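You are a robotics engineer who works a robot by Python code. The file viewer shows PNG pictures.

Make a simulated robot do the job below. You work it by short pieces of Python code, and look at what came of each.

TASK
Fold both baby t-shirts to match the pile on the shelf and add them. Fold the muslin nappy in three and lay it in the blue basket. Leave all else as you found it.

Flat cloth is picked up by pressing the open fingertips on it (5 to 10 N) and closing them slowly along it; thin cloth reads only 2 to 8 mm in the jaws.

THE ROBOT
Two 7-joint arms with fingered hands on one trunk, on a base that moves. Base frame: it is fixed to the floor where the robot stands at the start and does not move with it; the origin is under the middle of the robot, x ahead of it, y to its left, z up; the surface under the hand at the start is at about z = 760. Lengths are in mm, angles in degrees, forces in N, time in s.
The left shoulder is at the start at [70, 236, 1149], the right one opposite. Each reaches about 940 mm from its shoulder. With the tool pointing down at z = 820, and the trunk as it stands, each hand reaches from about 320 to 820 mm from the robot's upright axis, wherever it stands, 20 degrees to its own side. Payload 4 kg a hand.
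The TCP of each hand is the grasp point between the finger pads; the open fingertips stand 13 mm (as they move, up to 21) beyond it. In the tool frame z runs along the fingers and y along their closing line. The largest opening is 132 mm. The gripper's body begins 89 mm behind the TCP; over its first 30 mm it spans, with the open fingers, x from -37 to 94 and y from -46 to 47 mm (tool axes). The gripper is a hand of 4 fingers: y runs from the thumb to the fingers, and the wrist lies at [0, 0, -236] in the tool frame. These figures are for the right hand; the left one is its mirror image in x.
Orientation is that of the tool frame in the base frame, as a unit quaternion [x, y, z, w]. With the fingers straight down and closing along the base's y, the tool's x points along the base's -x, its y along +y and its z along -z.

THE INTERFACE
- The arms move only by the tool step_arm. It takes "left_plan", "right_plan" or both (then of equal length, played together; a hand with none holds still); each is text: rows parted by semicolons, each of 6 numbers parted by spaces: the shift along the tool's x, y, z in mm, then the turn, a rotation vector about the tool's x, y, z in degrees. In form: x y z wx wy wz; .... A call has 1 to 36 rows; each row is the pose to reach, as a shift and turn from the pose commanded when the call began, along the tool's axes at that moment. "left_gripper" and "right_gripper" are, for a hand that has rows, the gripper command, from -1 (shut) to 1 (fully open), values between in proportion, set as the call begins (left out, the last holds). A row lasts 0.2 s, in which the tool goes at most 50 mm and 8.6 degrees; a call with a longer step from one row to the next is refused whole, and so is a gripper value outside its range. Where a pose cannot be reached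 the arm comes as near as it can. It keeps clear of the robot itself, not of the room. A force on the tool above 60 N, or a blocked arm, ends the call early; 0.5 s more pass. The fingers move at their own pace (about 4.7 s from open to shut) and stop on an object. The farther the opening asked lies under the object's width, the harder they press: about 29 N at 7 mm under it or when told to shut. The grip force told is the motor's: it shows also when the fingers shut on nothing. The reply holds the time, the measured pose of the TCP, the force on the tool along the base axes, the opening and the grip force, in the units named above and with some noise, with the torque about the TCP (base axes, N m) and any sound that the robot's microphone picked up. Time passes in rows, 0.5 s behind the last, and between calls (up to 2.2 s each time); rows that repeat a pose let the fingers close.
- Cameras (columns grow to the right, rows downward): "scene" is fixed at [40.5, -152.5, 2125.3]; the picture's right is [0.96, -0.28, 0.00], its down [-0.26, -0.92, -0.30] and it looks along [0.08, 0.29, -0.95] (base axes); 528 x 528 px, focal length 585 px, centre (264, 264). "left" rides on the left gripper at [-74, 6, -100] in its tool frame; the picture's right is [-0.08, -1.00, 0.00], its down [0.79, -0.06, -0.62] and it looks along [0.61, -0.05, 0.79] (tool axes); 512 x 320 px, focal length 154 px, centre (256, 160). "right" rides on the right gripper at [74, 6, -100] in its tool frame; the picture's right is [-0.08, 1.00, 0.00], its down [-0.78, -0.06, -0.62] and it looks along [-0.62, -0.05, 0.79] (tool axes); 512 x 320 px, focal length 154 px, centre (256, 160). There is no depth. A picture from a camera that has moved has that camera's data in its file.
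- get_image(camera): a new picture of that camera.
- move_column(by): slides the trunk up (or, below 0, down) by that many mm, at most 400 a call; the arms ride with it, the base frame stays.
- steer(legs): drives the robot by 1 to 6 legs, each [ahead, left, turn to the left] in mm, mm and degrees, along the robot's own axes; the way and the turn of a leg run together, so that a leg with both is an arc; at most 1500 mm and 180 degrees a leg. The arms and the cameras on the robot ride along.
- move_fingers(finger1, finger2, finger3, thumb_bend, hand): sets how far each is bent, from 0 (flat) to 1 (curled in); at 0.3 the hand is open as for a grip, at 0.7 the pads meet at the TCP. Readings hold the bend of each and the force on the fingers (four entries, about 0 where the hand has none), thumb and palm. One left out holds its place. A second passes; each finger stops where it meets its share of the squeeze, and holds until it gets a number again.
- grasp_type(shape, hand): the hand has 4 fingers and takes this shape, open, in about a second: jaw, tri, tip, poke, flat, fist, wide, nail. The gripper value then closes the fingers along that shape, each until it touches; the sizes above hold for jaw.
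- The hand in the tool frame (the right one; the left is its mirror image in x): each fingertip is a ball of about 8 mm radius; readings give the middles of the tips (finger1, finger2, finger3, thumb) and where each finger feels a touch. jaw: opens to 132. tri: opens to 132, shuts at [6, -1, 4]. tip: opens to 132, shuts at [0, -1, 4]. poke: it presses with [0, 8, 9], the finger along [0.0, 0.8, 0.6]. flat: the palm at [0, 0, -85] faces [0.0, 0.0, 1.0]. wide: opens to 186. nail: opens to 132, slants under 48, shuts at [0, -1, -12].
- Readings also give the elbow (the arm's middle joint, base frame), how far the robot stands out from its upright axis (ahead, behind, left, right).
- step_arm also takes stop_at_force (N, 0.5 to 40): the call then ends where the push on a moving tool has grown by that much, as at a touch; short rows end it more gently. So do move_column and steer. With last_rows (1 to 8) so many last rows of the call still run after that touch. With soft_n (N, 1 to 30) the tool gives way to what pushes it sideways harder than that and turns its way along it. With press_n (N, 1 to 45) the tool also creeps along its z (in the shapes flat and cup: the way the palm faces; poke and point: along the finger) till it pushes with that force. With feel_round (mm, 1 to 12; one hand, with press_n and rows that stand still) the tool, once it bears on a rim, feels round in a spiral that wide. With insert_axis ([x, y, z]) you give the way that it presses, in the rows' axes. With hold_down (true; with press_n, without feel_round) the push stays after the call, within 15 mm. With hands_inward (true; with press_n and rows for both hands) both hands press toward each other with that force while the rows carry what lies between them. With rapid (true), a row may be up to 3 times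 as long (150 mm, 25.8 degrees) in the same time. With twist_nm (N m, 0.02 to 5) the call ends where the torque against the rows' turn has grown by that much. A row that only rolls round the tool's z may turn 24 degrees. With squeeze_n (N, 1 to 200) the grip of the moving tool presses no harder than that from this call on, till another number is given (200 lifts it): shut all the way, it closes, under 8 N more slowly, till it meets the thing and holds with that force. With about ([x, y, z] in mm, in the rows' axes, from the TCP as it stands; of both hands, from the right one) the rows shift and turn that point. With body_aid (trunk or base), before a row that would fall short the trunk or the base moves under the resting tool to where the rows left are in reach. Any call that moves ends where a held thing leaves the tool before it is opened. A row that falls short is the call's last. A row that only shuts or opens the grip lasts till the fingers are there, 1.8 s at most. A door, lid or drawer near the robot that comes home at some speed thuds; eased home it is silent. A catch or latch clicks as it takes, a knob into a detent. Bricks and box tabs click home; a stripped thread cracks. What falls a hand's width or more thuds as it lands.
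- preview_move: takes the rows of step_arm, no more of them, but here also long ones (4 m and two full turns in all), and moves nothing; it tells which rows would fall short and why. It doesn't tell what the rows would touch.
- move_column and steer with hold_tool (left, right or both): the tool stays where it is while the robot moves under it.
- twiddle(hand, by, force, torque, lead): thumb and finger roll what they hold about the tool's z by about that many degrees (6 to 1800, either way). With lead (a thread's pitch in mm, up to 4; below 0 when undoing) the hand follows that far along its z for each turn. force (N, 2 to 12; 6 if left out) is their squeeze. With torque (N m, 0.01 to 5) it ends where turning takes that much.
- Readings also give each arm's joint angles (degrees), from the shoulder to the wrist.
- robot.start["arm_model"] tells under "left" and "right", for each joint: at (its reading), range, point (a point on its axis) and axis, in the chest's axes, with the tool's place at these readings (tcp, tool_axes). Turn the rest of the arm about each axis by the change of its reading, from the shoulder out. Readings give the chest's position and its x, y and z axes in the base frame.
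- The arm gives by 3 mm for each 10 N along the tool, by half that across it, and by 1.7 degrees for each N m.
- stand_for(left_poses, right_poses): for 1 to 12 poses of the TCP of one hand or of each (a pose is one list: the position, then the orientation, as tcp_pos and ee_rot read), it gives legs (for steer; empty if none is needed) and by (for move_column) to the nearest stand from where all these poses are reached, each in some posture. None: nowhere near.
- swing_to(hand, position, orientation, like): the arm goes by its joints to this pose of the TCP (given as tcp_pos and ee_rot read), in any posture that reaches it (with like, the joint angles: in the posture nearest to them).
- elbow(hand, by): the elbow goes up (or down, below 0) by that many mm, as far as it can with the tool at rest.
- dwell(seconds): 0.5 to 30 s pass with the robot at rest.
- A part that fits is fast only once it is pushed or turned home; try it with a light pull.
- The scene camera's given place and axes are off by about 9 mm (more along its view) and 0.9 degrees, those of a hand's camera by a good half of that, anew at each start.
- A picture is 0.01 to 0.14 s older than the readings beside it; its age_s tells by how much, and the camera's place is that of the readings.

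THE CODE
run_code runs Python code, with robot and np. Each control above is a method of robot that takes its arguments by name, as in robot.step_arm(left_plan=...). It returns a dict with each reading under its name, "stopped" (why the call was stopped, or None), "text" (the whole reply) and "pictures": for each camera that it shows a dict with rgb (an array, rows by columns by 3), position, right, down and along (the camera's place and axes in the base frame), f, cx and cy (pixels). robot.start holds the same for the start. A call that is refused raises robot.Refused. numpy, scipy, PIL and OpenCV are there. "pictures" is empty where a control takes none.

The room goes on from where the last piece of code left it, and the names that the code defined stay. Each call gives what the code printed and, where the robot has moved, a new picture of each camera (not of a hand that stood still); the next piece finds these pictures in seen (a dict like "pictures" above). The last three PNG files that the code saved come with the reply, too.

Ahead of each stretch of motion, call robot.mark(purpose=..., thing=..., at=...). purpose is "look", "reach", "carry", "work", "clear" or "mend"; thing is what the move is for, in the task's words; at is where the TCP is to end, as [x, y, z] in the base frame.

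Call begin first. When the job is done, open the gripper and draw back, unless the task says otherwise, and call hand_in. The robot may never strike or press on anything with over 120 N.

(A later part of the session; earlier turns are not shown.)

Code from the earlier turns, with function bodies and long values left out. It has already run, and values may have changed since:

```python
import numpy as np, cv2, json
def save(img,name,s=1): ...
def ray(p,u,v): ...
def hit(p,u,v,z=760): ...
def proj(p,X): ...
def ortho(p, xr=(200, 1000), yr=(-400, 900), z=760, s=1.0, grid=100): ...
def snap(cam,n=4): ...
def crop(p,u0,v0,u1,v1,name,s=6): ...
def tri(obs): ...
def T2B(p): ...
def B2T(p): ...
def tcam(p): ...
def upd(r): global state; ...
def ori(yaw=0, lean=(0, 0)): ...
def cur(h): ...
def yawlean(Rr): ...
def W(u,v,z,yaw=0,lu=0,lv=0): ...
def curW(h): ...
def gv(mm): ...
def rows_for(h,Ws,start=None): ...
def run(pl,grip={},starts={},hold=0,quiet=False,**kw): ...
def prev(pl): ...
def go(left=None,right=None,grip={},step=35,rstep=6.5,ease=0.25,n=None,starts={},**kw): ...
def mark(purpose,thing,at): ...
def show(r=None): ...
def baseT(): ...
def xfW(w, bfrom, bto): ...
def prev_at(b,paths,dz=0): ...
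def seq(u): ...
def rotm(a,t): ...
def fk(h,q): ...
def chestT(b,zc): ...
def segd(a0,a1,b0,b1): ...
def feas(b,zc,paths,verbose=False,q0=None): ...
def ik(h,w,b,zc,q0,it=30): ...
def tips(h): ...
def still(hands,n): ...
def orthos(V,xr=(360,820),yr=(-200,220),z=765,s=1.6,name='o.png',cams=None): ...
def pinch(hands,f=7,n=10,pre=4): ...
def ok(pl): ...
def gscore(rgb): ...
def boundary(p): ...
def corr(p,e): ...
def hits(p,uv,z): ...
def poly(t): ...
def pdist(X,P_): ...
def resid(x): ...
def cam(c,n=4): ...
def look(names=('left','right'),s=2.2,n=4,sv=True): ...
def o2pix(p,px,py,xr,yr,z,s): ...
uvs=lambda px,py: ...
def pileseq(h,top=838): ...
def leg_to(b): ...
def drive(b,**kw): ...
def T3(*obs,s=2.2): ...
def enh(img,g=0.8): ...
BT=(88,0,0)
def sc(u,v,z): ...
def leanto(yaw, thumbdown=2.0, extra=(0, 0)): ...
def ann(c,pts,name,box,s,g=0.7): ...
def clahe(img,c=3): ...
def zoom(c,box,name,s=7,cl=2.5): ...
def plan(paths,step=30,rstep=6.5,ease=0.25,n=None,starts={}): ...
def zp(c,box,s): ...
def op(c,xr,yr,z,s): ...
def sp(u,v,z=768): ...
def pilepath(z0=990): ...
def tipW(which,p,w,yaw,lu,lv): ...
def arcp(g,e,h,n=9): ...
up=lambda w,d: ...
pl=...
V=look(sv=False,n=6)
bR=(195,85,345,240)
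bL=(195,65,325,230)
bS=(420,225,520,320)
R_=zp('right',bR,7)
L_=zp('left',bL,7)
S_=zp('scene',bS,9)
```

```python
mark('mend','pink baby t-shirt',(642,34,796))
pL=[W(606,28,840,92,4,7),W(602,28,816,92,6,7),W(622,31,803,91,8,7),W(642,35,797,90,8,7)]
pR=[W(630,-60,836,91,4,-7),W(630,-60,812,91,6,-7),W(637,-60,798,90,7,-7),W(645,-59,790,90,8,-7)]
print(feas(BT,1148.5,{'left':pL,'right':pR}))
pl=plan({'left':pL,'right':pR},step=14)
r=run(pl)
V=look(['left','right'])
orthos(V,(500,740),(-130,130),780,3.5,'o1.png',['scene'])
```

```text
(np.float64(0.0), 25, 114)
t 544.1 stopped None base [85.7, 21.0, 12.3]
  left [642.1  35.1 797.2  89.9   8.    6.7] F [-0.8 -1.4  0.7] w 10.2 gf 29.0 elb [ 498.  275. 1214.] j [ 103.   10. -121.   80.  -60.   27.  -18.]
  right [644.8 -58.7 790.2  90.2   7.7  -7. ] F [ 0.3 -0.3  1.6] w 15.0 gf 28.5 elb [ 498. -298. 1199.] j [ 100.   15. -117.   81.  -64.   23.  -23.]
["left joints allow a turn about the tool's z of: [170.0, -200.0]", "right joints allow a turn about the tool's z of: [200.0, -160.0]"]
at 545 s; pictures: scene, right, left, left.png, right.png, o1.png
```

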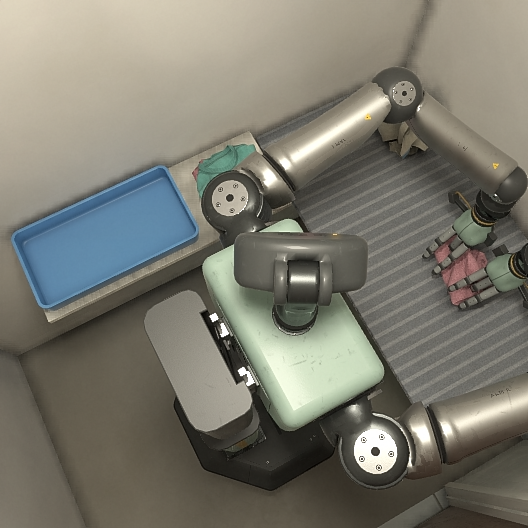

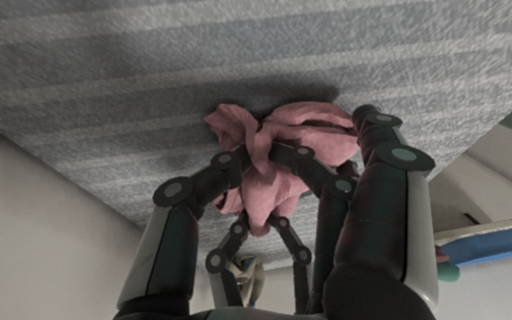

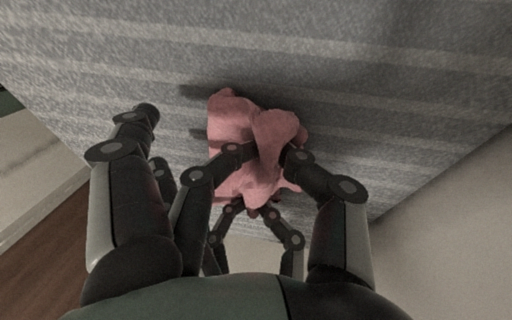

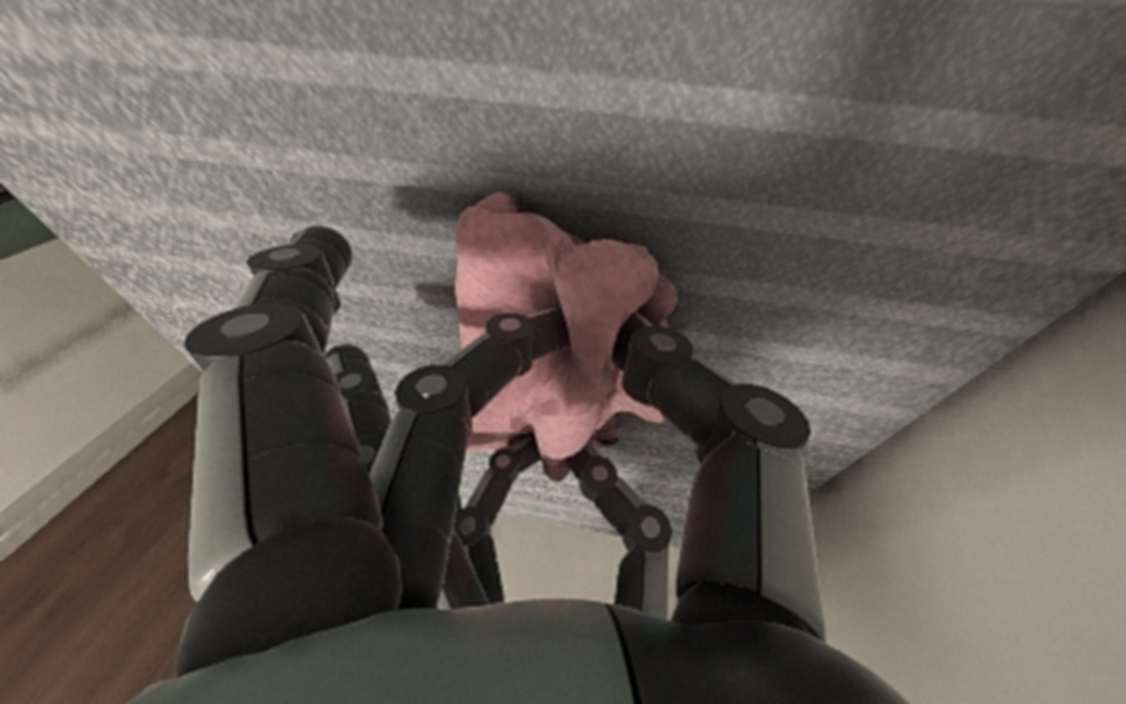

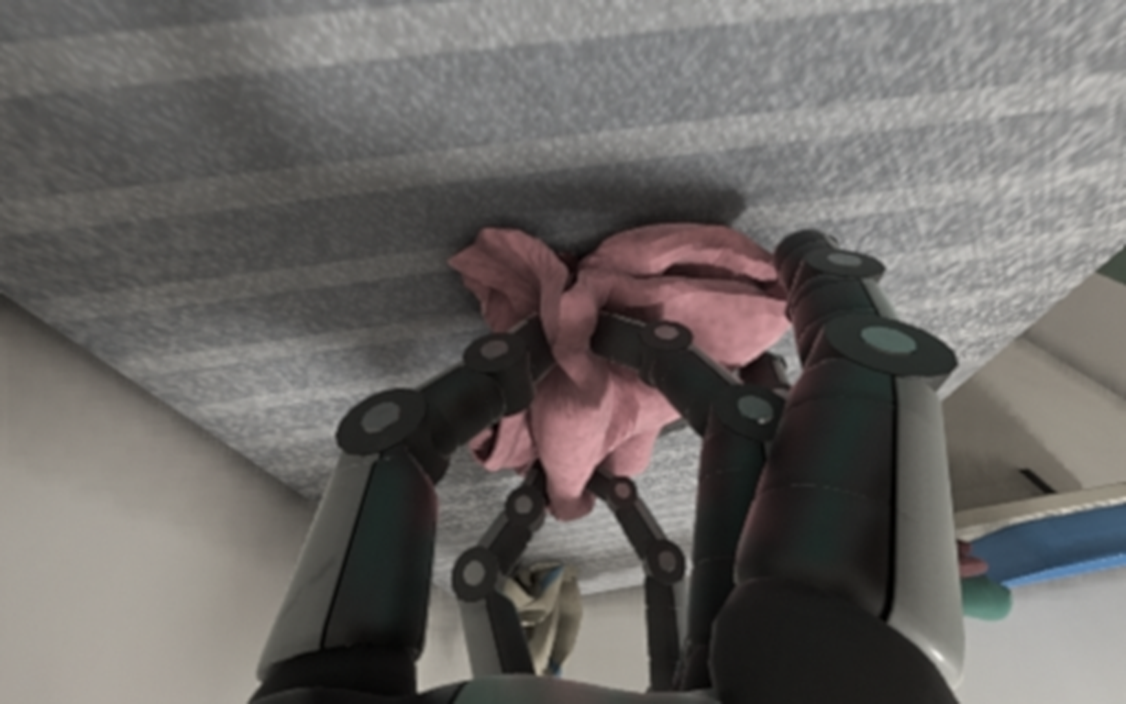

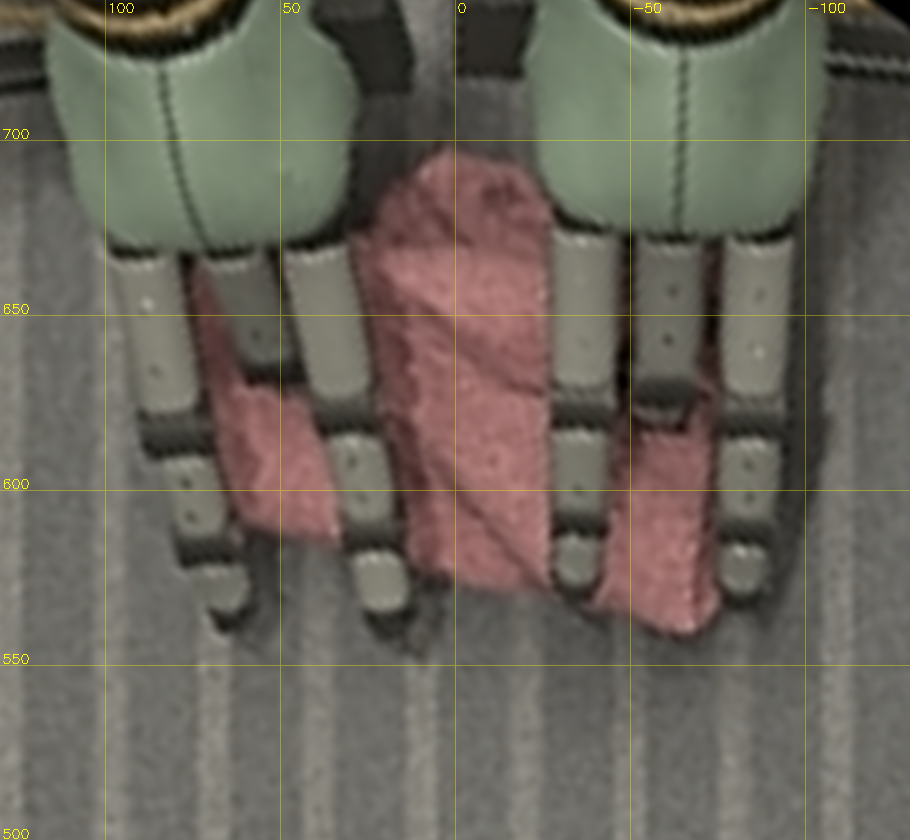

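```python
mark('mend','pink baby t-shirt',(636,40,850))
pL=[W(643,36,800,90,8,7),W(648,37,812,90,7,7),W(645,42,835,90,5,8),W(636,45,850,90,4,9)]
pl=plan({'left':pL},step=14)
pl={h:np.vstack([[curW(h)+[0,0,1,0,0,0]]*3,p]) for h,p in pl.items()}
r=run(pl,grip={'left':52})
V=look(['left','right'])
orthos(V,(500,740),(-130,130),780,3.5,'o1.png',['scene'])
```

```text
t 547.1 stopped None base [85.7, 21.0, 12.3]
  left [636.   45.7 850.4  90.3   4.    9.1] F [-0.6 -0.8 -0.3] w 52.2 gf 0.1 elb [ 484.  316. 1245.] j [ 109.   18. -116.   90.  -61.   24.  -15.]
  right [644.8 -58.5 790.3  90.2   7.8  -6.9] F [ 0.3 -0.3  1.3] w 15.0 gf 28.9 elb [ 498. -298. 1199.] j [ 100.   16. -117.   81.  -64.   23.  -23.]
["left joints allow a turn about the tool's z of: [170.0, -190.0]"]
at 547 s; pictures: scene, left, left.png, right.png, o1.png
```

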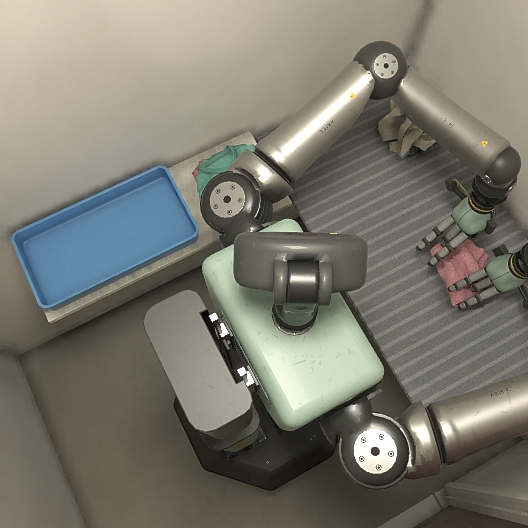

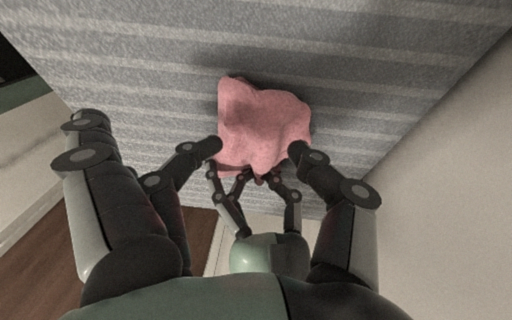

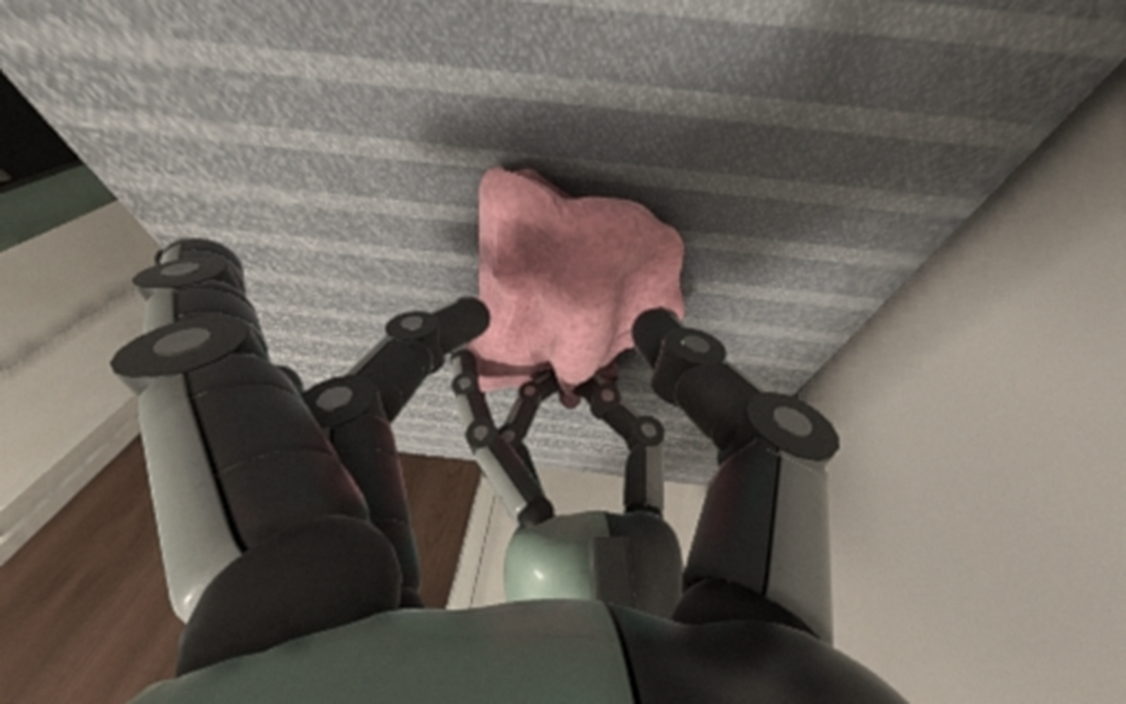

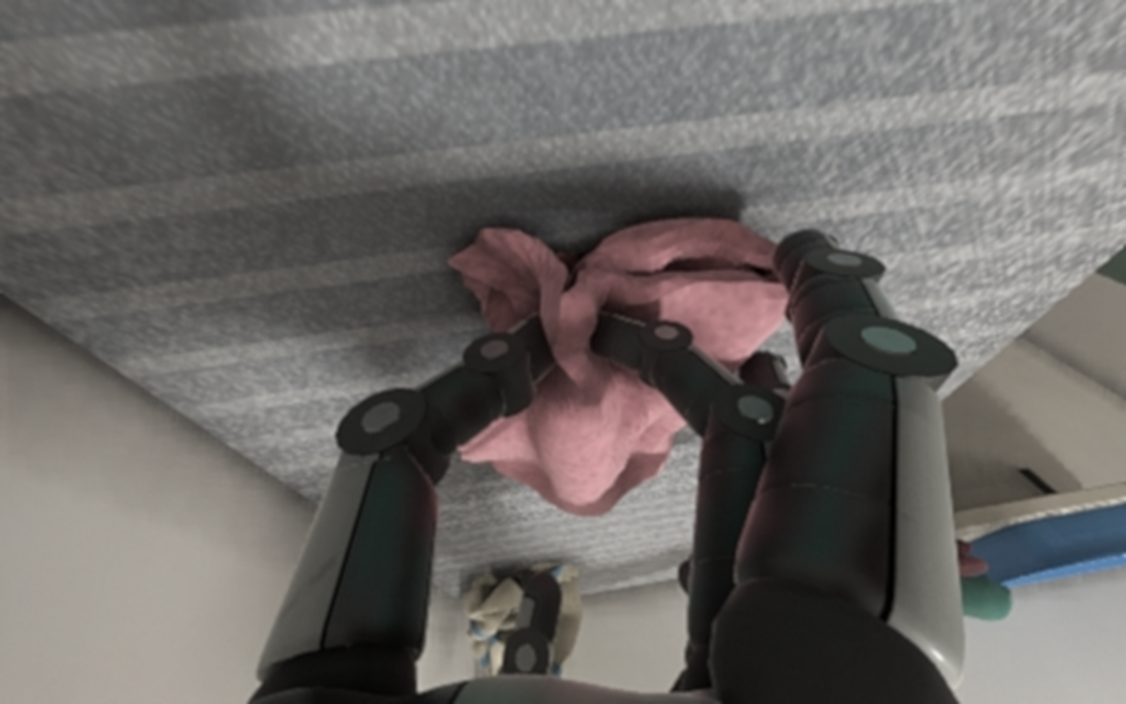

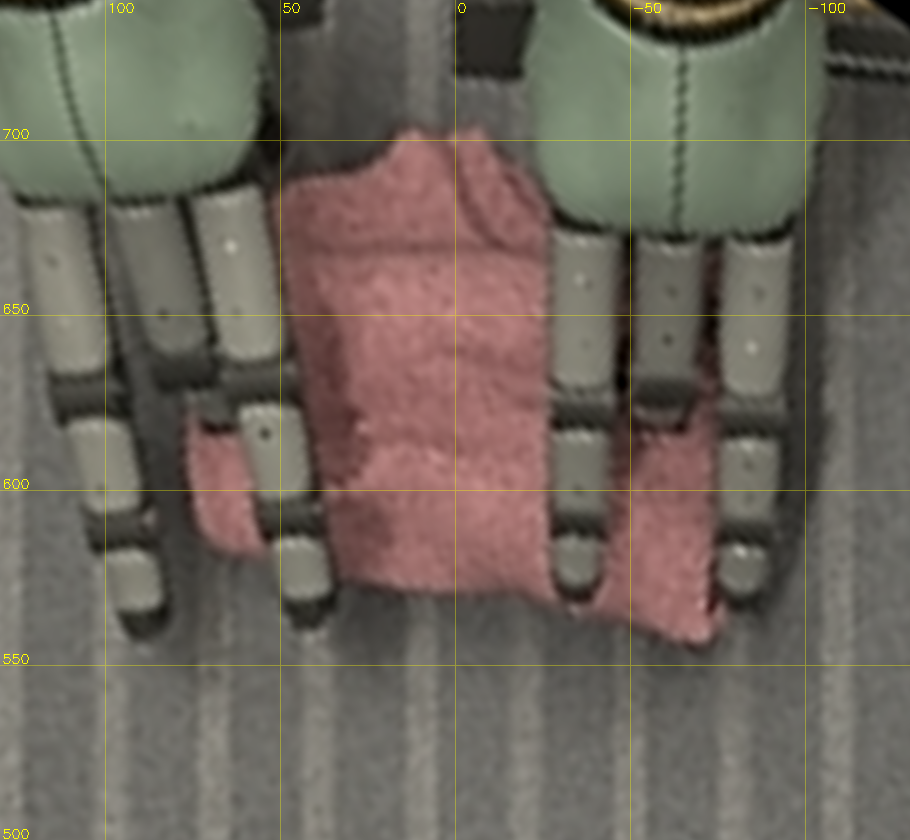

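```python
mark('mend','pink baby t-shirt',(660,-115,860))
pR=[W(646,-59,797,90,8,-7),W(656,-60,804,90,8,-7),W(668,-62,815,90,7,-7),W(672,-80,845,90,5,-6),W(668,-118,862,90,4,-5)]
pL=[W(645,60,853,90,4,8),W(668,108,862,90,4,5)]
pl=plan({'right':pR,'left':pL},step=14)
pl={h:np.vstack([[curW(h)+[0,0,4*(h=='right'),0,0,0]]*3,p]) for h,p in pl.items()}
r=run(pl,grip={'right':40,'left':40})
V=look(['left','right'])
orthos(V,(500,740),(-130,130),790,3.5,'o1.png',['scene'])
```

```text
Traceback (most recent call last):
  File "code192", line 4, in <module>
    pl=plan({'right':pR,'left':pL},step=14)
  File "code54", line 4, in plan
    pl=_plan(paths,step,rstep,ease,n,starts)
  File "code7", line 40, in plan
    a=np.degrees((ori(k[i,3],k[i,4:]).inv()*ori(k[i+1,3],k[i+1,4:])).magnitude())
                                                ~^^^^^^^
IndexError: index 3 is out of bounds for axis 0 with size 3
at 547 s; pictures: none, as the robot has not moved
```

```python
pL=[W(638,47,850,90,4,9),W(641,52,851,90,4,9),W(646,60,853,90,4,8),W(657,82,858,90,4,6),W(668,108,862,90,4,5)]
pl=plan({'right':pR,'left':pL},step=14)
pl={h:np.vstack([[curW(h)+[0,0,4*(h=='right'),0,0,0]]*3,p]) for h,p in pl.items()}
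r=run(pl,grip={'right':40,'left':40})
V=look(['left','right'])
orthos(V,(500,740),(-130,130),790,3.5,'o1.png',['scene'])
```

```text
t 550.2 stopped None base [85.7, 21.0, 12.3]
  left [668.1 107.2 861.4  89.7   3.9   5.2] F [-0.2 -0.8  0.1] w 41.3 gf 0.0 elb [ 478.  325. 1257.] j [ 111.   19. -121.   85.  -64.   28.  -24.]
  right [ 668.9 -118.6  861.5   90.2    4.1   -5.1] F [ 0.1 -0.   0.4] w 39.0 gf 0.0 elb [ 478. -336. 1249.] j [ 110.   22. -119.   85.  -68.   26.  -27.]
["left joints allow a turn about the tool's z of: [160.0, -200.0]", "right joints allow a turn about the tool's z of: [200.0, -160.0]"]
at 550 s; pictures: scene, right, left, left.png, right.png, o1.png
```

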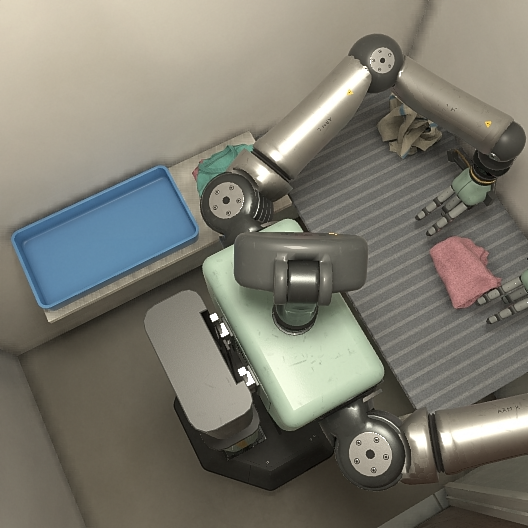

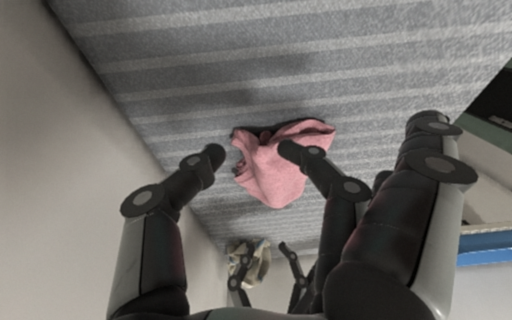

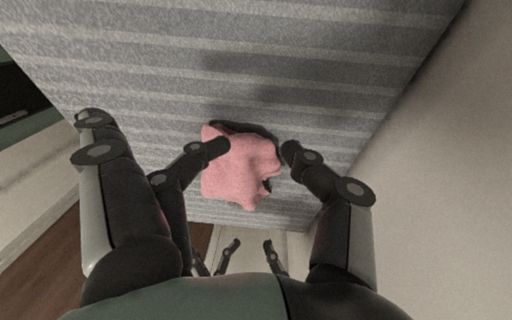

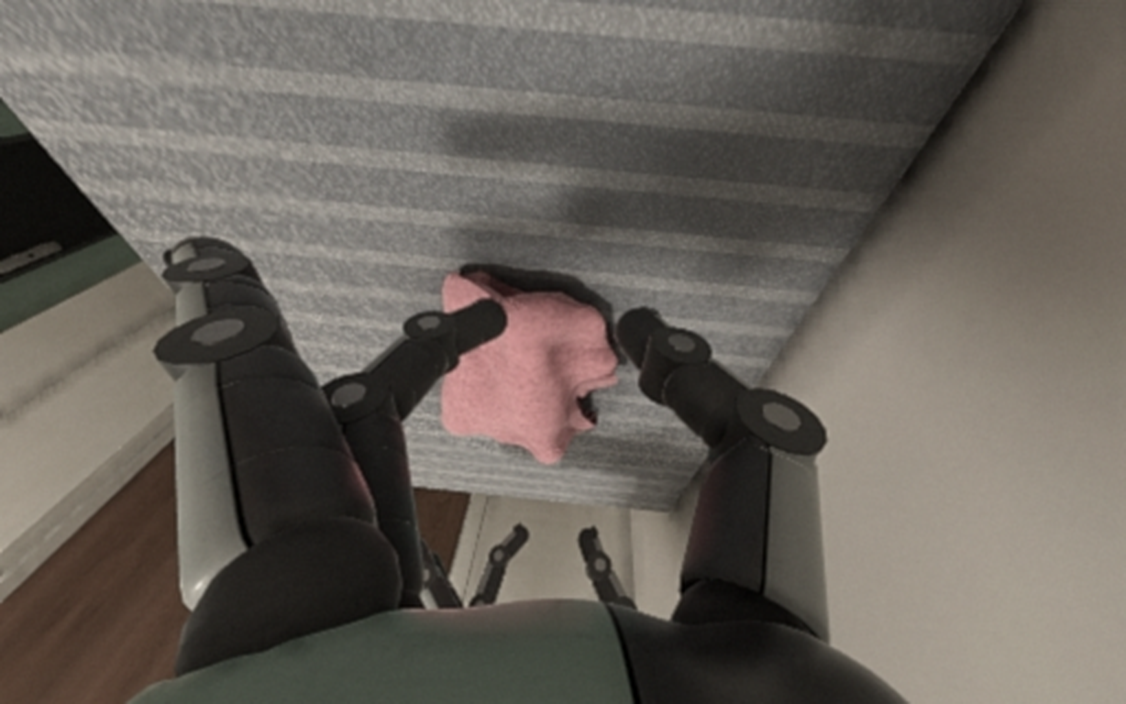

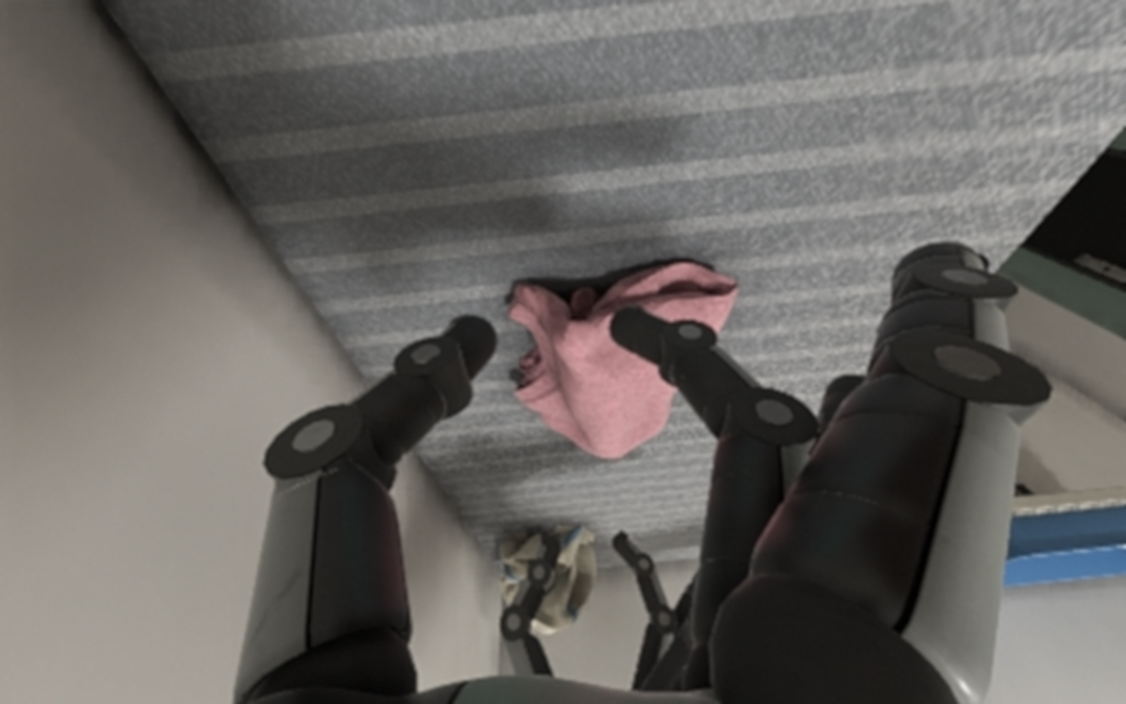

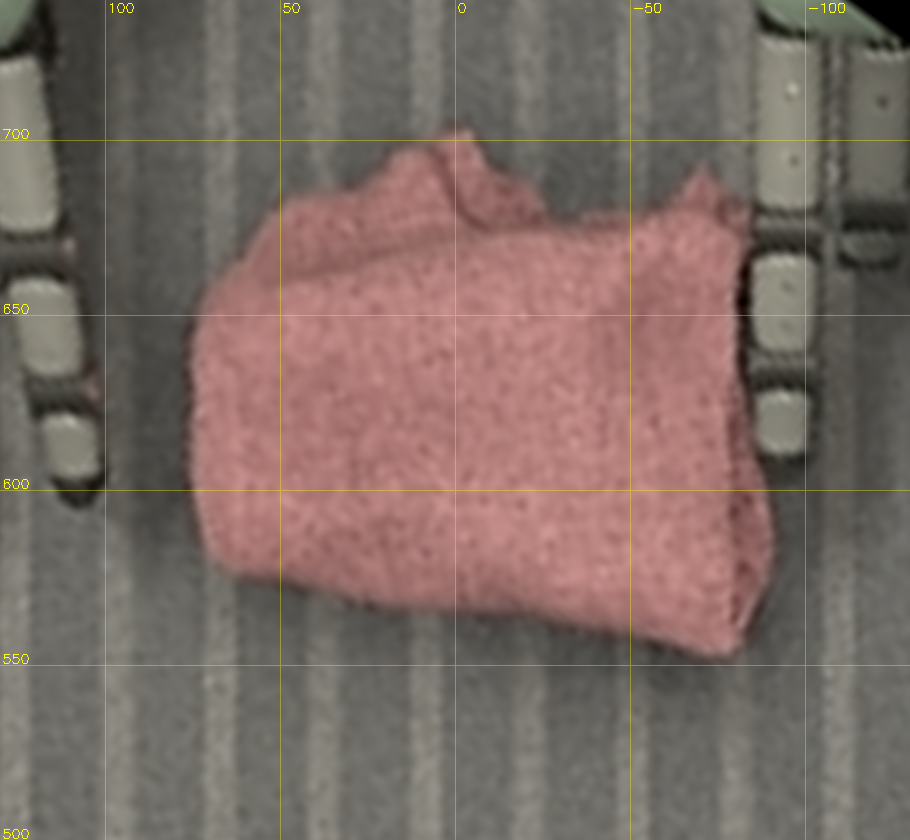

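```python
gL=W(630,17,790,82,2,9); gR=W(640,-60,790,96,2,-8)
pL=[W(645,60,858,86,3,7),W(632,22,832,83,2,9),gL]; pR=[W(652,-88,855,93,3,-6),W(641,-63,828,96,2,-8),gR]
print(feas(BT,1148.5,{'left':pL,'right':pR}))
mark('reach','pink baby t-shirt',gL[:3])
pl=plan({'left':pL,'right':pR},step=18)
if ok(pl): r=run(pl,grip={'left':50,'right':42})
V=look(['left','right'])
```

```text
(np.float64(0.0), 24, 105)
t 552.9 stopped None base [85.7, 21.1, 12.3]
  left [629.7  16.8 789.9  82.3   2.1   8.8] F [-0.5 -0.5  0.9] w 50.2 gf 0.1 elb [ 497.  290. 1213.] j [ 103.   13. -119.   89.  -56.   17.  -20.]
  right [639.2 -59.3 790.4  95.8   2.1  -8.2] F [ 0.2 -0.1  1.5] w 41.0 gf 0.1 elb [ 491. -322. 1208.] j [ 102.   19. -118.   90.  -59.   16.  -23.]
["left joints allow a turn about the tool's z of: [170.0, -200.0]", "right joints allow a turn about the tool's z of: [200.0, -160.0]"]
at 553 s; pictures: scene, right, left, left.png, right.png
```

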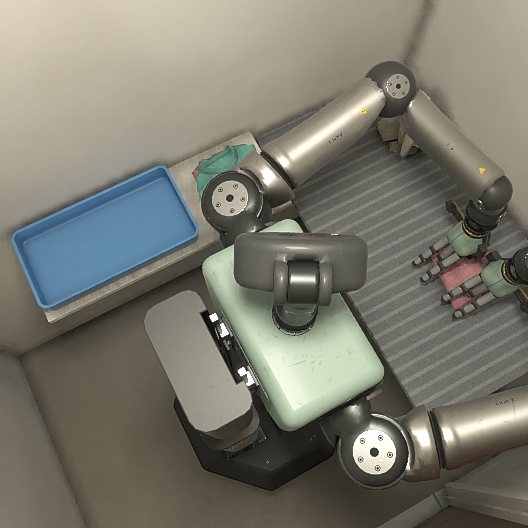

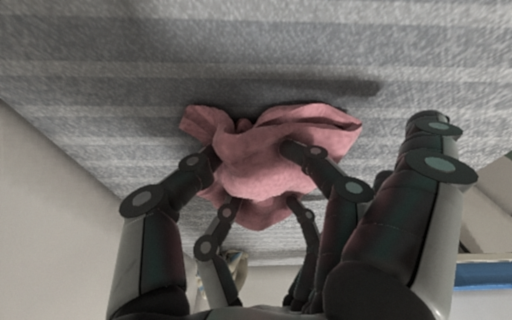

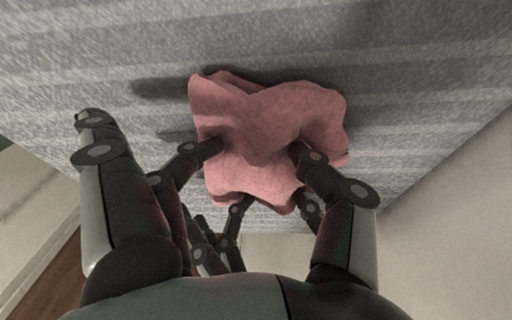

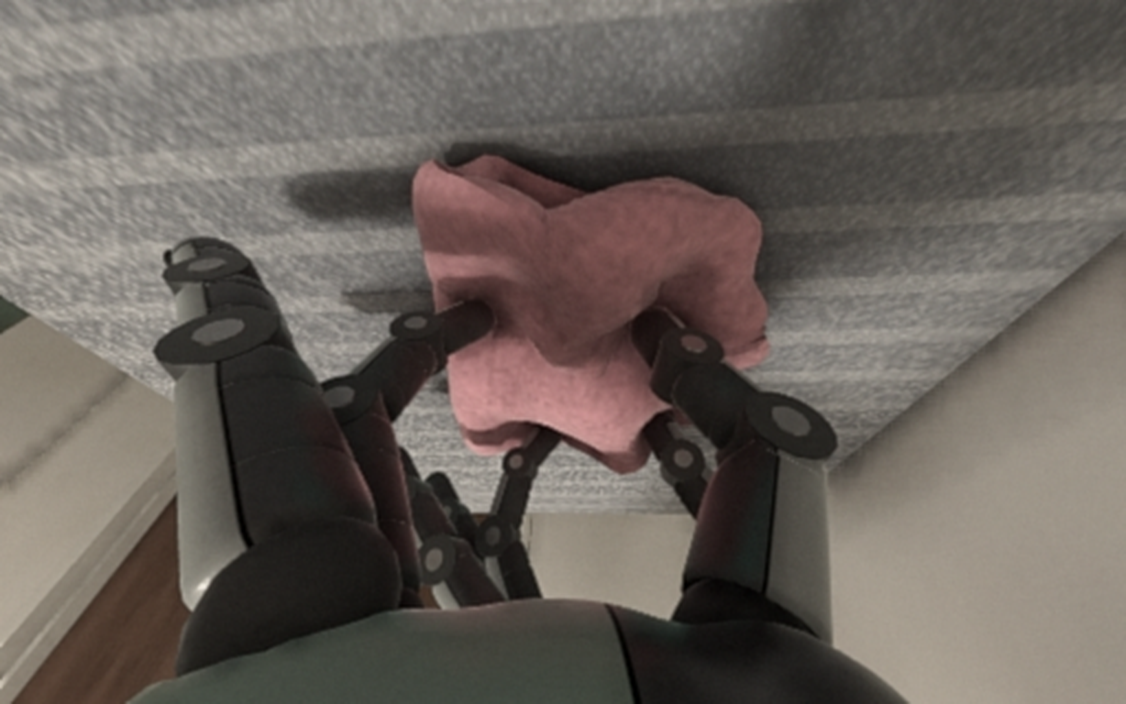

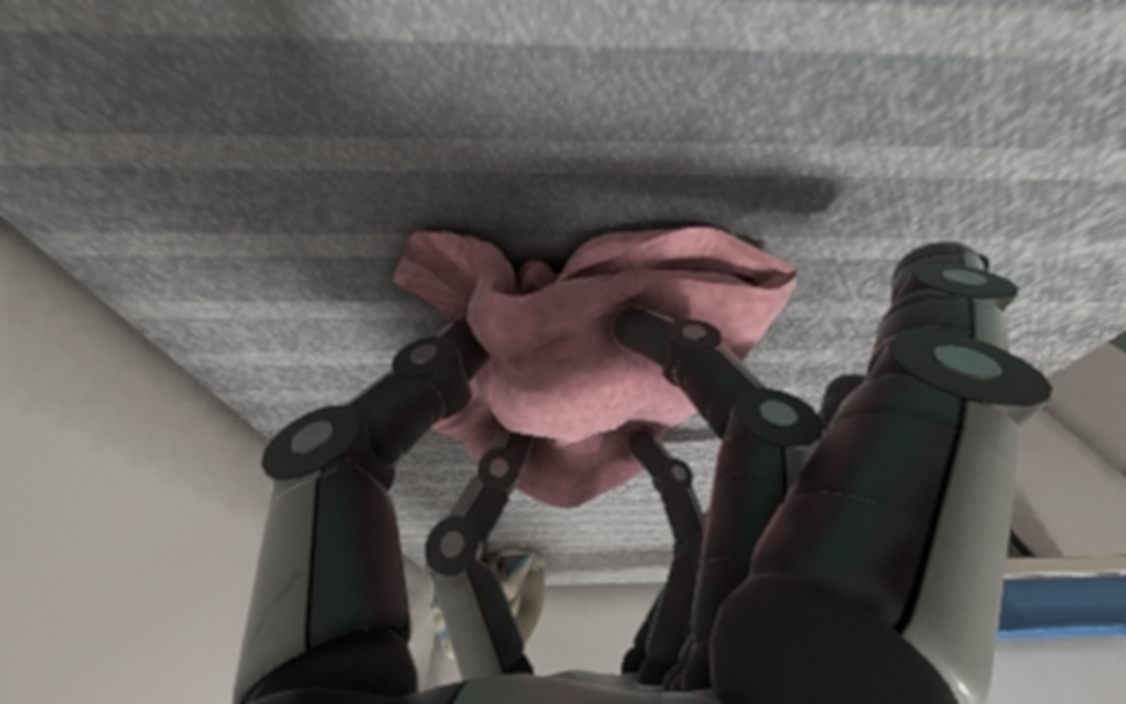

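```python
tL=tipW('thumb',(662,22,772),100,90,17,7); tR=tipW('thumb',(660,-56,772),100,90,17,-7)
print(tL,tR,tips('left'),tips('right'))
V=look(sv=False,n=6)
bR=(170,90,370,240); bL=(180,60,360,225)
zoom('right',bR,'a.png',6,3);zoom('left',bL,'b.png',6,3)
R_=zp('right',bR,6)
print('hem bump',[hit(V['right'],535/2.2,270/2.2,z) for z in (768,778)],'collar tip',hit(V['right'],395/2.2,280/2.2,775),'stub back',hit(V['right'],495/2.2,245/2.2,775))
```

```text
[607.8  23.6 793.2  90.   17.    7. ] [605.8 -57.6 793.2  90.   17.   -7. ] [[533.2  54.4 798.8]
 [597.   21.1 785.9]
 [525.4  10.7 807.3]
 [664.   11.8 786.6]] [[541.4 -94.2 801.7]
 [610.  -62.1 786. ]
 [535.8 -48.5 808.2]
 [669.7 -55.7 785.3]]
hem bump [array([645.8, -72.4, 768. ]), array([645.4, -79.1, 778. ])] collar tip [693.2 -73.  775. ] stub back [657.8 -86.3 775. ]
at 553 s; pictures: a.png, b.png
```

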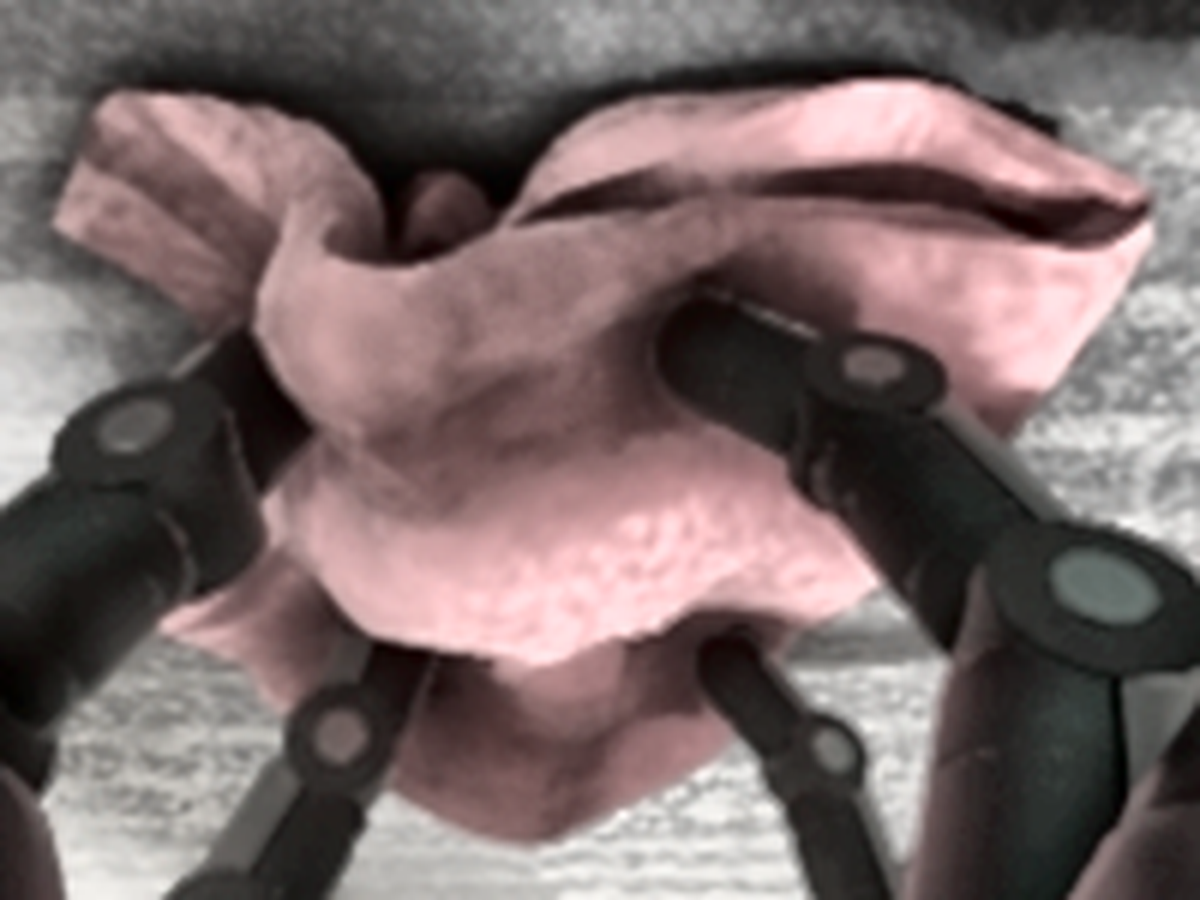

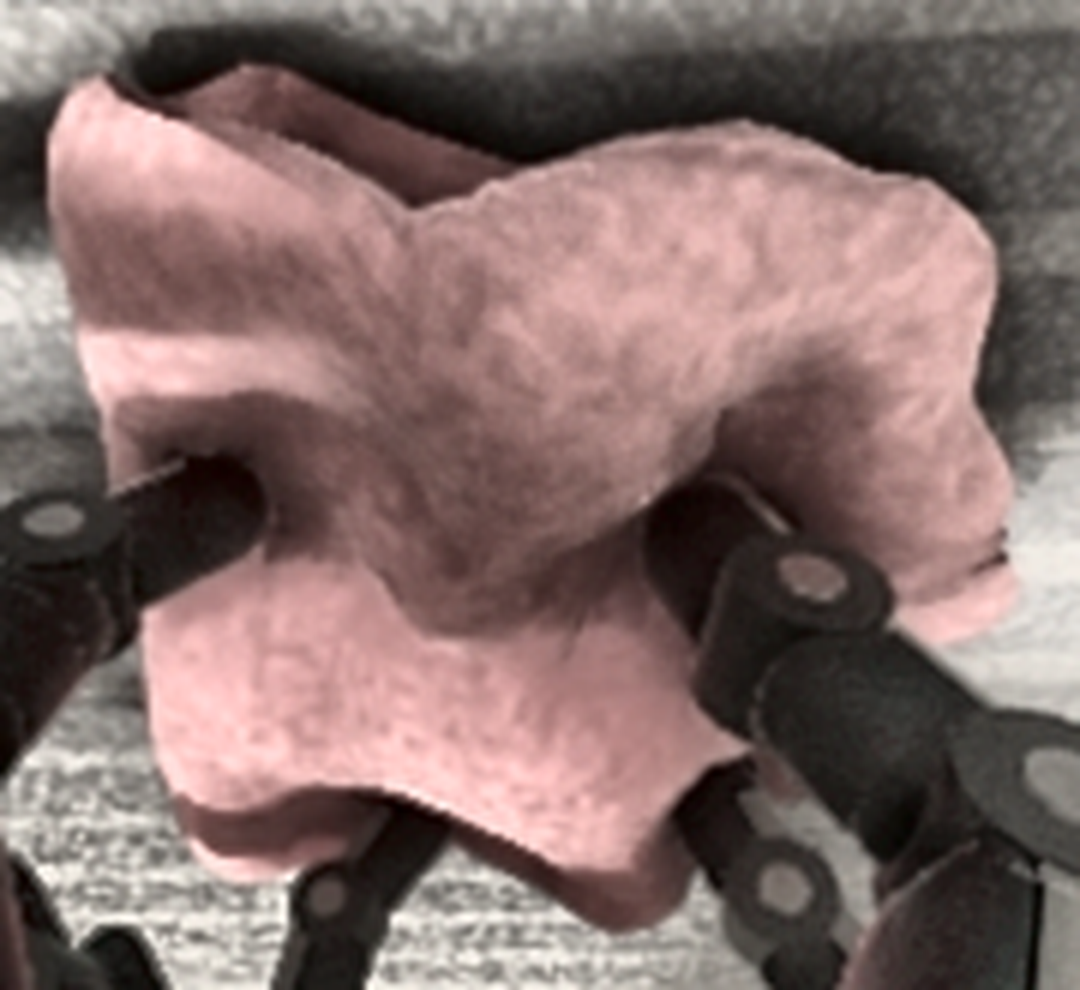

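```python
gL=W(605,50,790,88,0,6); gR=W(586,-58,790,88,0,-6)
pL=[W(629,19,822,83,2,9),W(614,38,836,86,1,7),W(605,50,818,88,0,6),gL]; pR=[W(638,-59,822,95,2,-8),W(604,-58,836,90,1,-7),W(586,-58,818,88,0,-6),gR]
print(feas(BT,1148.5,{'left':pL,'right':pR}))
mark('reach','pink baby t-shirt',gL[:3])
pl=plan({'left':pL,'right':pR},step=18)
if ok(pl): r=run(pl)
V=look(['left','right'])
```

```text
(np.float64(0.0), 26, 106)
t 555.9 stopped None base [85.7, 21.0, 12.3]
  left [605.2  50.4 789.4  87.8  -0.3   6.3] F [-0.5 -0.1  0.8] w 49.9 gf 0.1 elb [ 489.  320. 1221.] j [ 105.   18. -119.   99.  -57.   11.  -11.]
  right [586.3 -58.2 790.3  88.    0.   -5.8] F [-0.1 -0.1  1.8] w 42.2 gf 0.2 elb [ 487. -336. 1210.] j [ 103.   22. -116.  104.  -61.    8.   -7.]
["left joints allow a turn about the tool's z of: [170.0, -190.0]", "right joints allow a turn about the tool's z of: [180.0, -180.0]"]
at 556 s; pictures: scene, right, left, left.png, right.png
```

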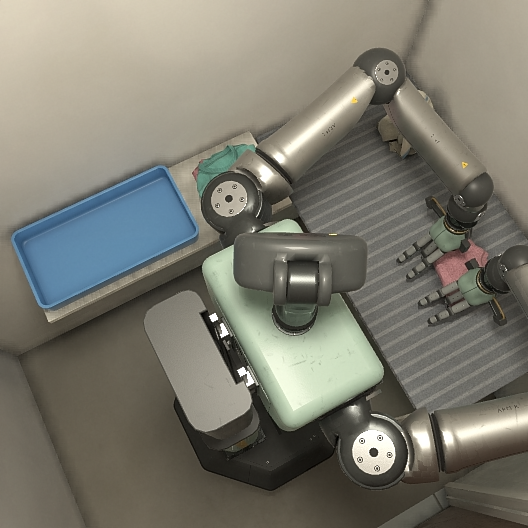

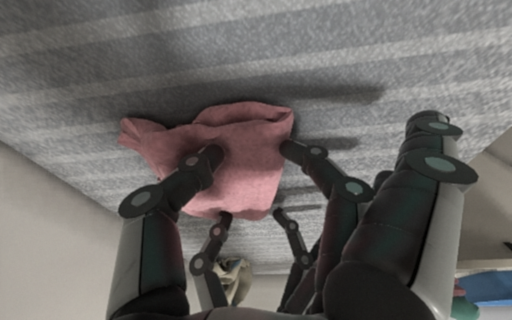

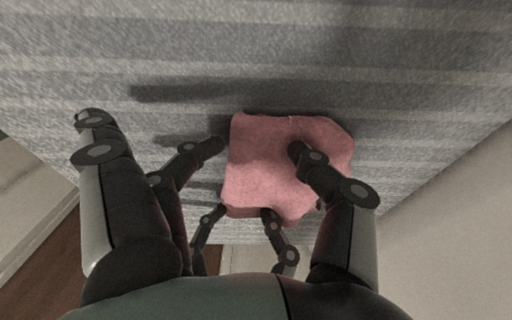

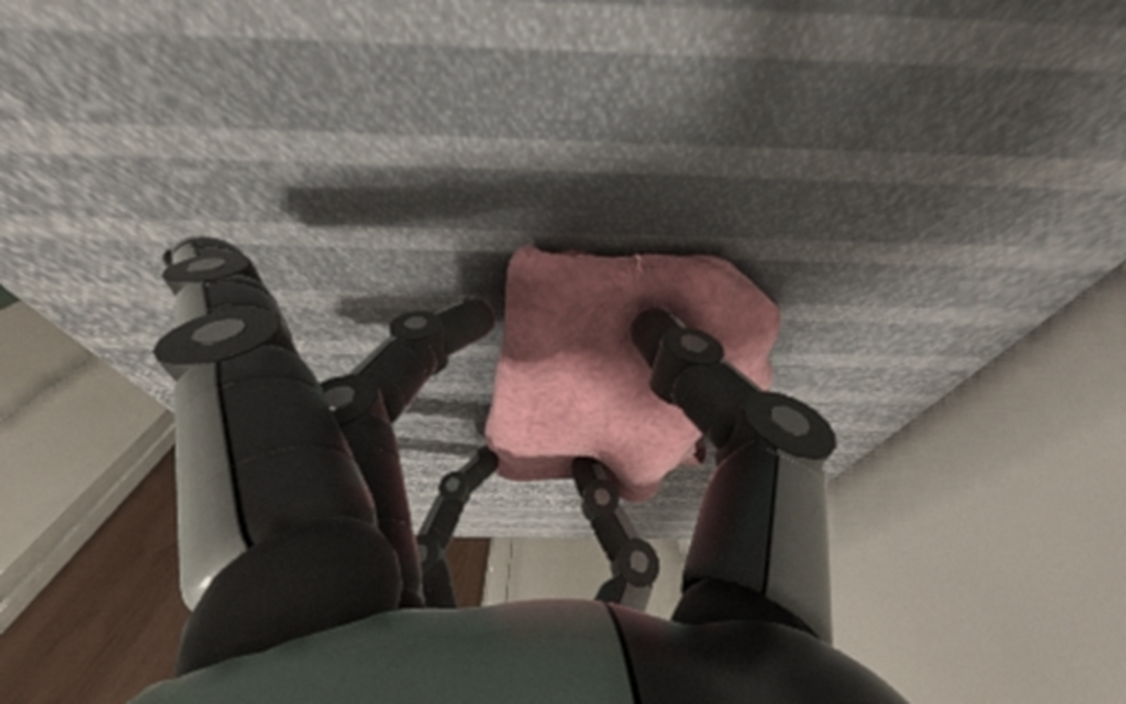

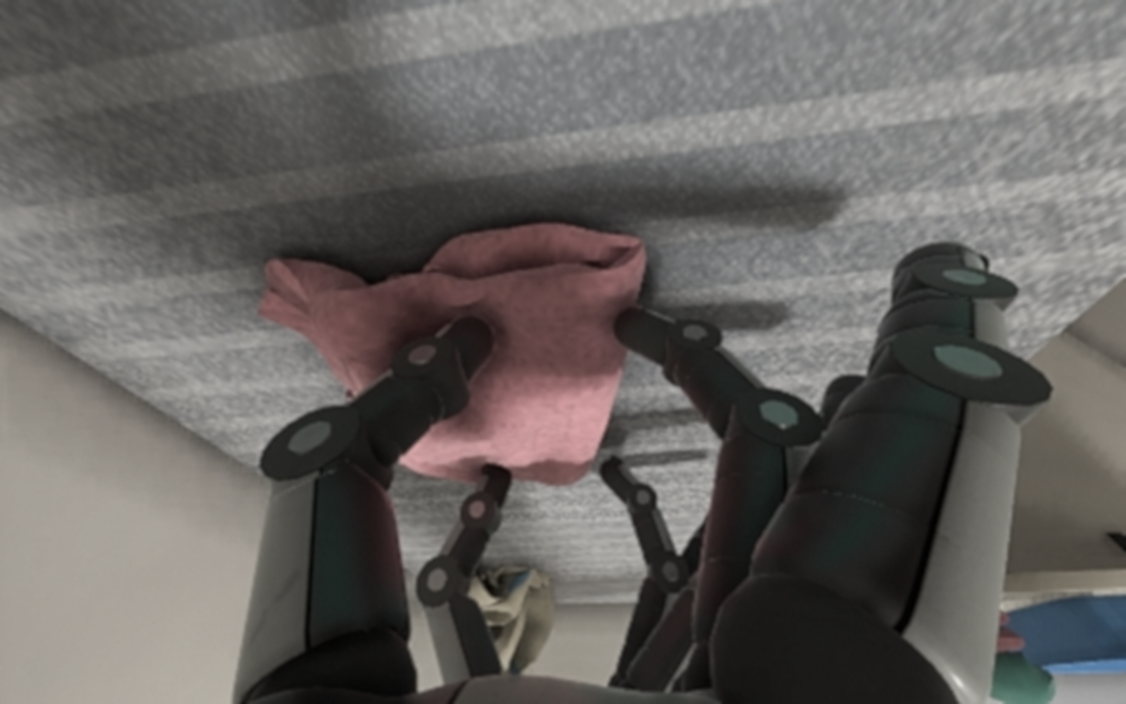

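```python
mark('work','pink baby t-shirt',gL[:3])
pl=plan({'left':[W(609,50,782,88,0,6)],'right':[W(587,-58,782,88,0,-6)]},n=1)
r=run(pl,quiet=True)
r=pinch(['left','right'],f=9,n=11,pre=4)
mark('carry','pink baby t-shirt',(562,20,1010))
pl=plan({'left':[W(608,50,805,89,-3,6),W(606,50,850,90,-10,6)],'right':[W(588,-58,803,89,-3,-6),W(590,-58,850,90,-10,-6)]},step=16)
r=run(pl)
V=look(['left','right'])
```

```text
touch [('left', array([609.5,  49.7, 780.9]), 7.2), ('right', array([586.7, -57.1, 783.6]), 9.0)]
t 562.9 stopped None base [85.7, 21.1, 12.3]
  left [611.1  48.9 778.8  88.   -0.6   6. ] F [1.  0.5 9. ] w 14.2 gf 29.2 elb [ 492.  314. 1213.] j [ 103.   17. -120.   97.  -57.   10.  -12.]
  right [588.  -56.8 781.6  88.   -0.5  -6.4] F [ 1.3 -0.7  8.6] w 11.5 gf 29.7 elb [ 488. -337. 1204.] j [ 102.   22. -116.  103.  -60.    6.   -7.]
["left joints allow a turn about the tool's z of: [170.0, -190.0]", "right joints allow a turn about the tool's z of: [180.0, -180.0]"]
t 564.8 stopped None base [85.7, 21.0, 12.3]
  left [605.2  50.3 845.9  89.7  -9.3   5.8] F [-0.7 -0.6 -0.8] w 13.9 gf 28.7 elb [ 475.  336. 1255.] j [ 111.   21. -115.  109.  -61.    3.   -3.]
  right [590.1 -58.5 846.1  89.9  -9.4  -5.8] F [ 0.3  0.3 -0.1] w 11.4 gf 29.4 elb [ 474. -351. 1245.] j [ 109.   25. -112.  114.  -64.    1.   -2.]
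["left joints allow a turn about the tool's z of: [180.0, -180.0]", "right joints allow a turn about the tool's z of: [180.0, -180.0]"]
at 565 s; pictures: scene, right, left, left.png, right.png
```

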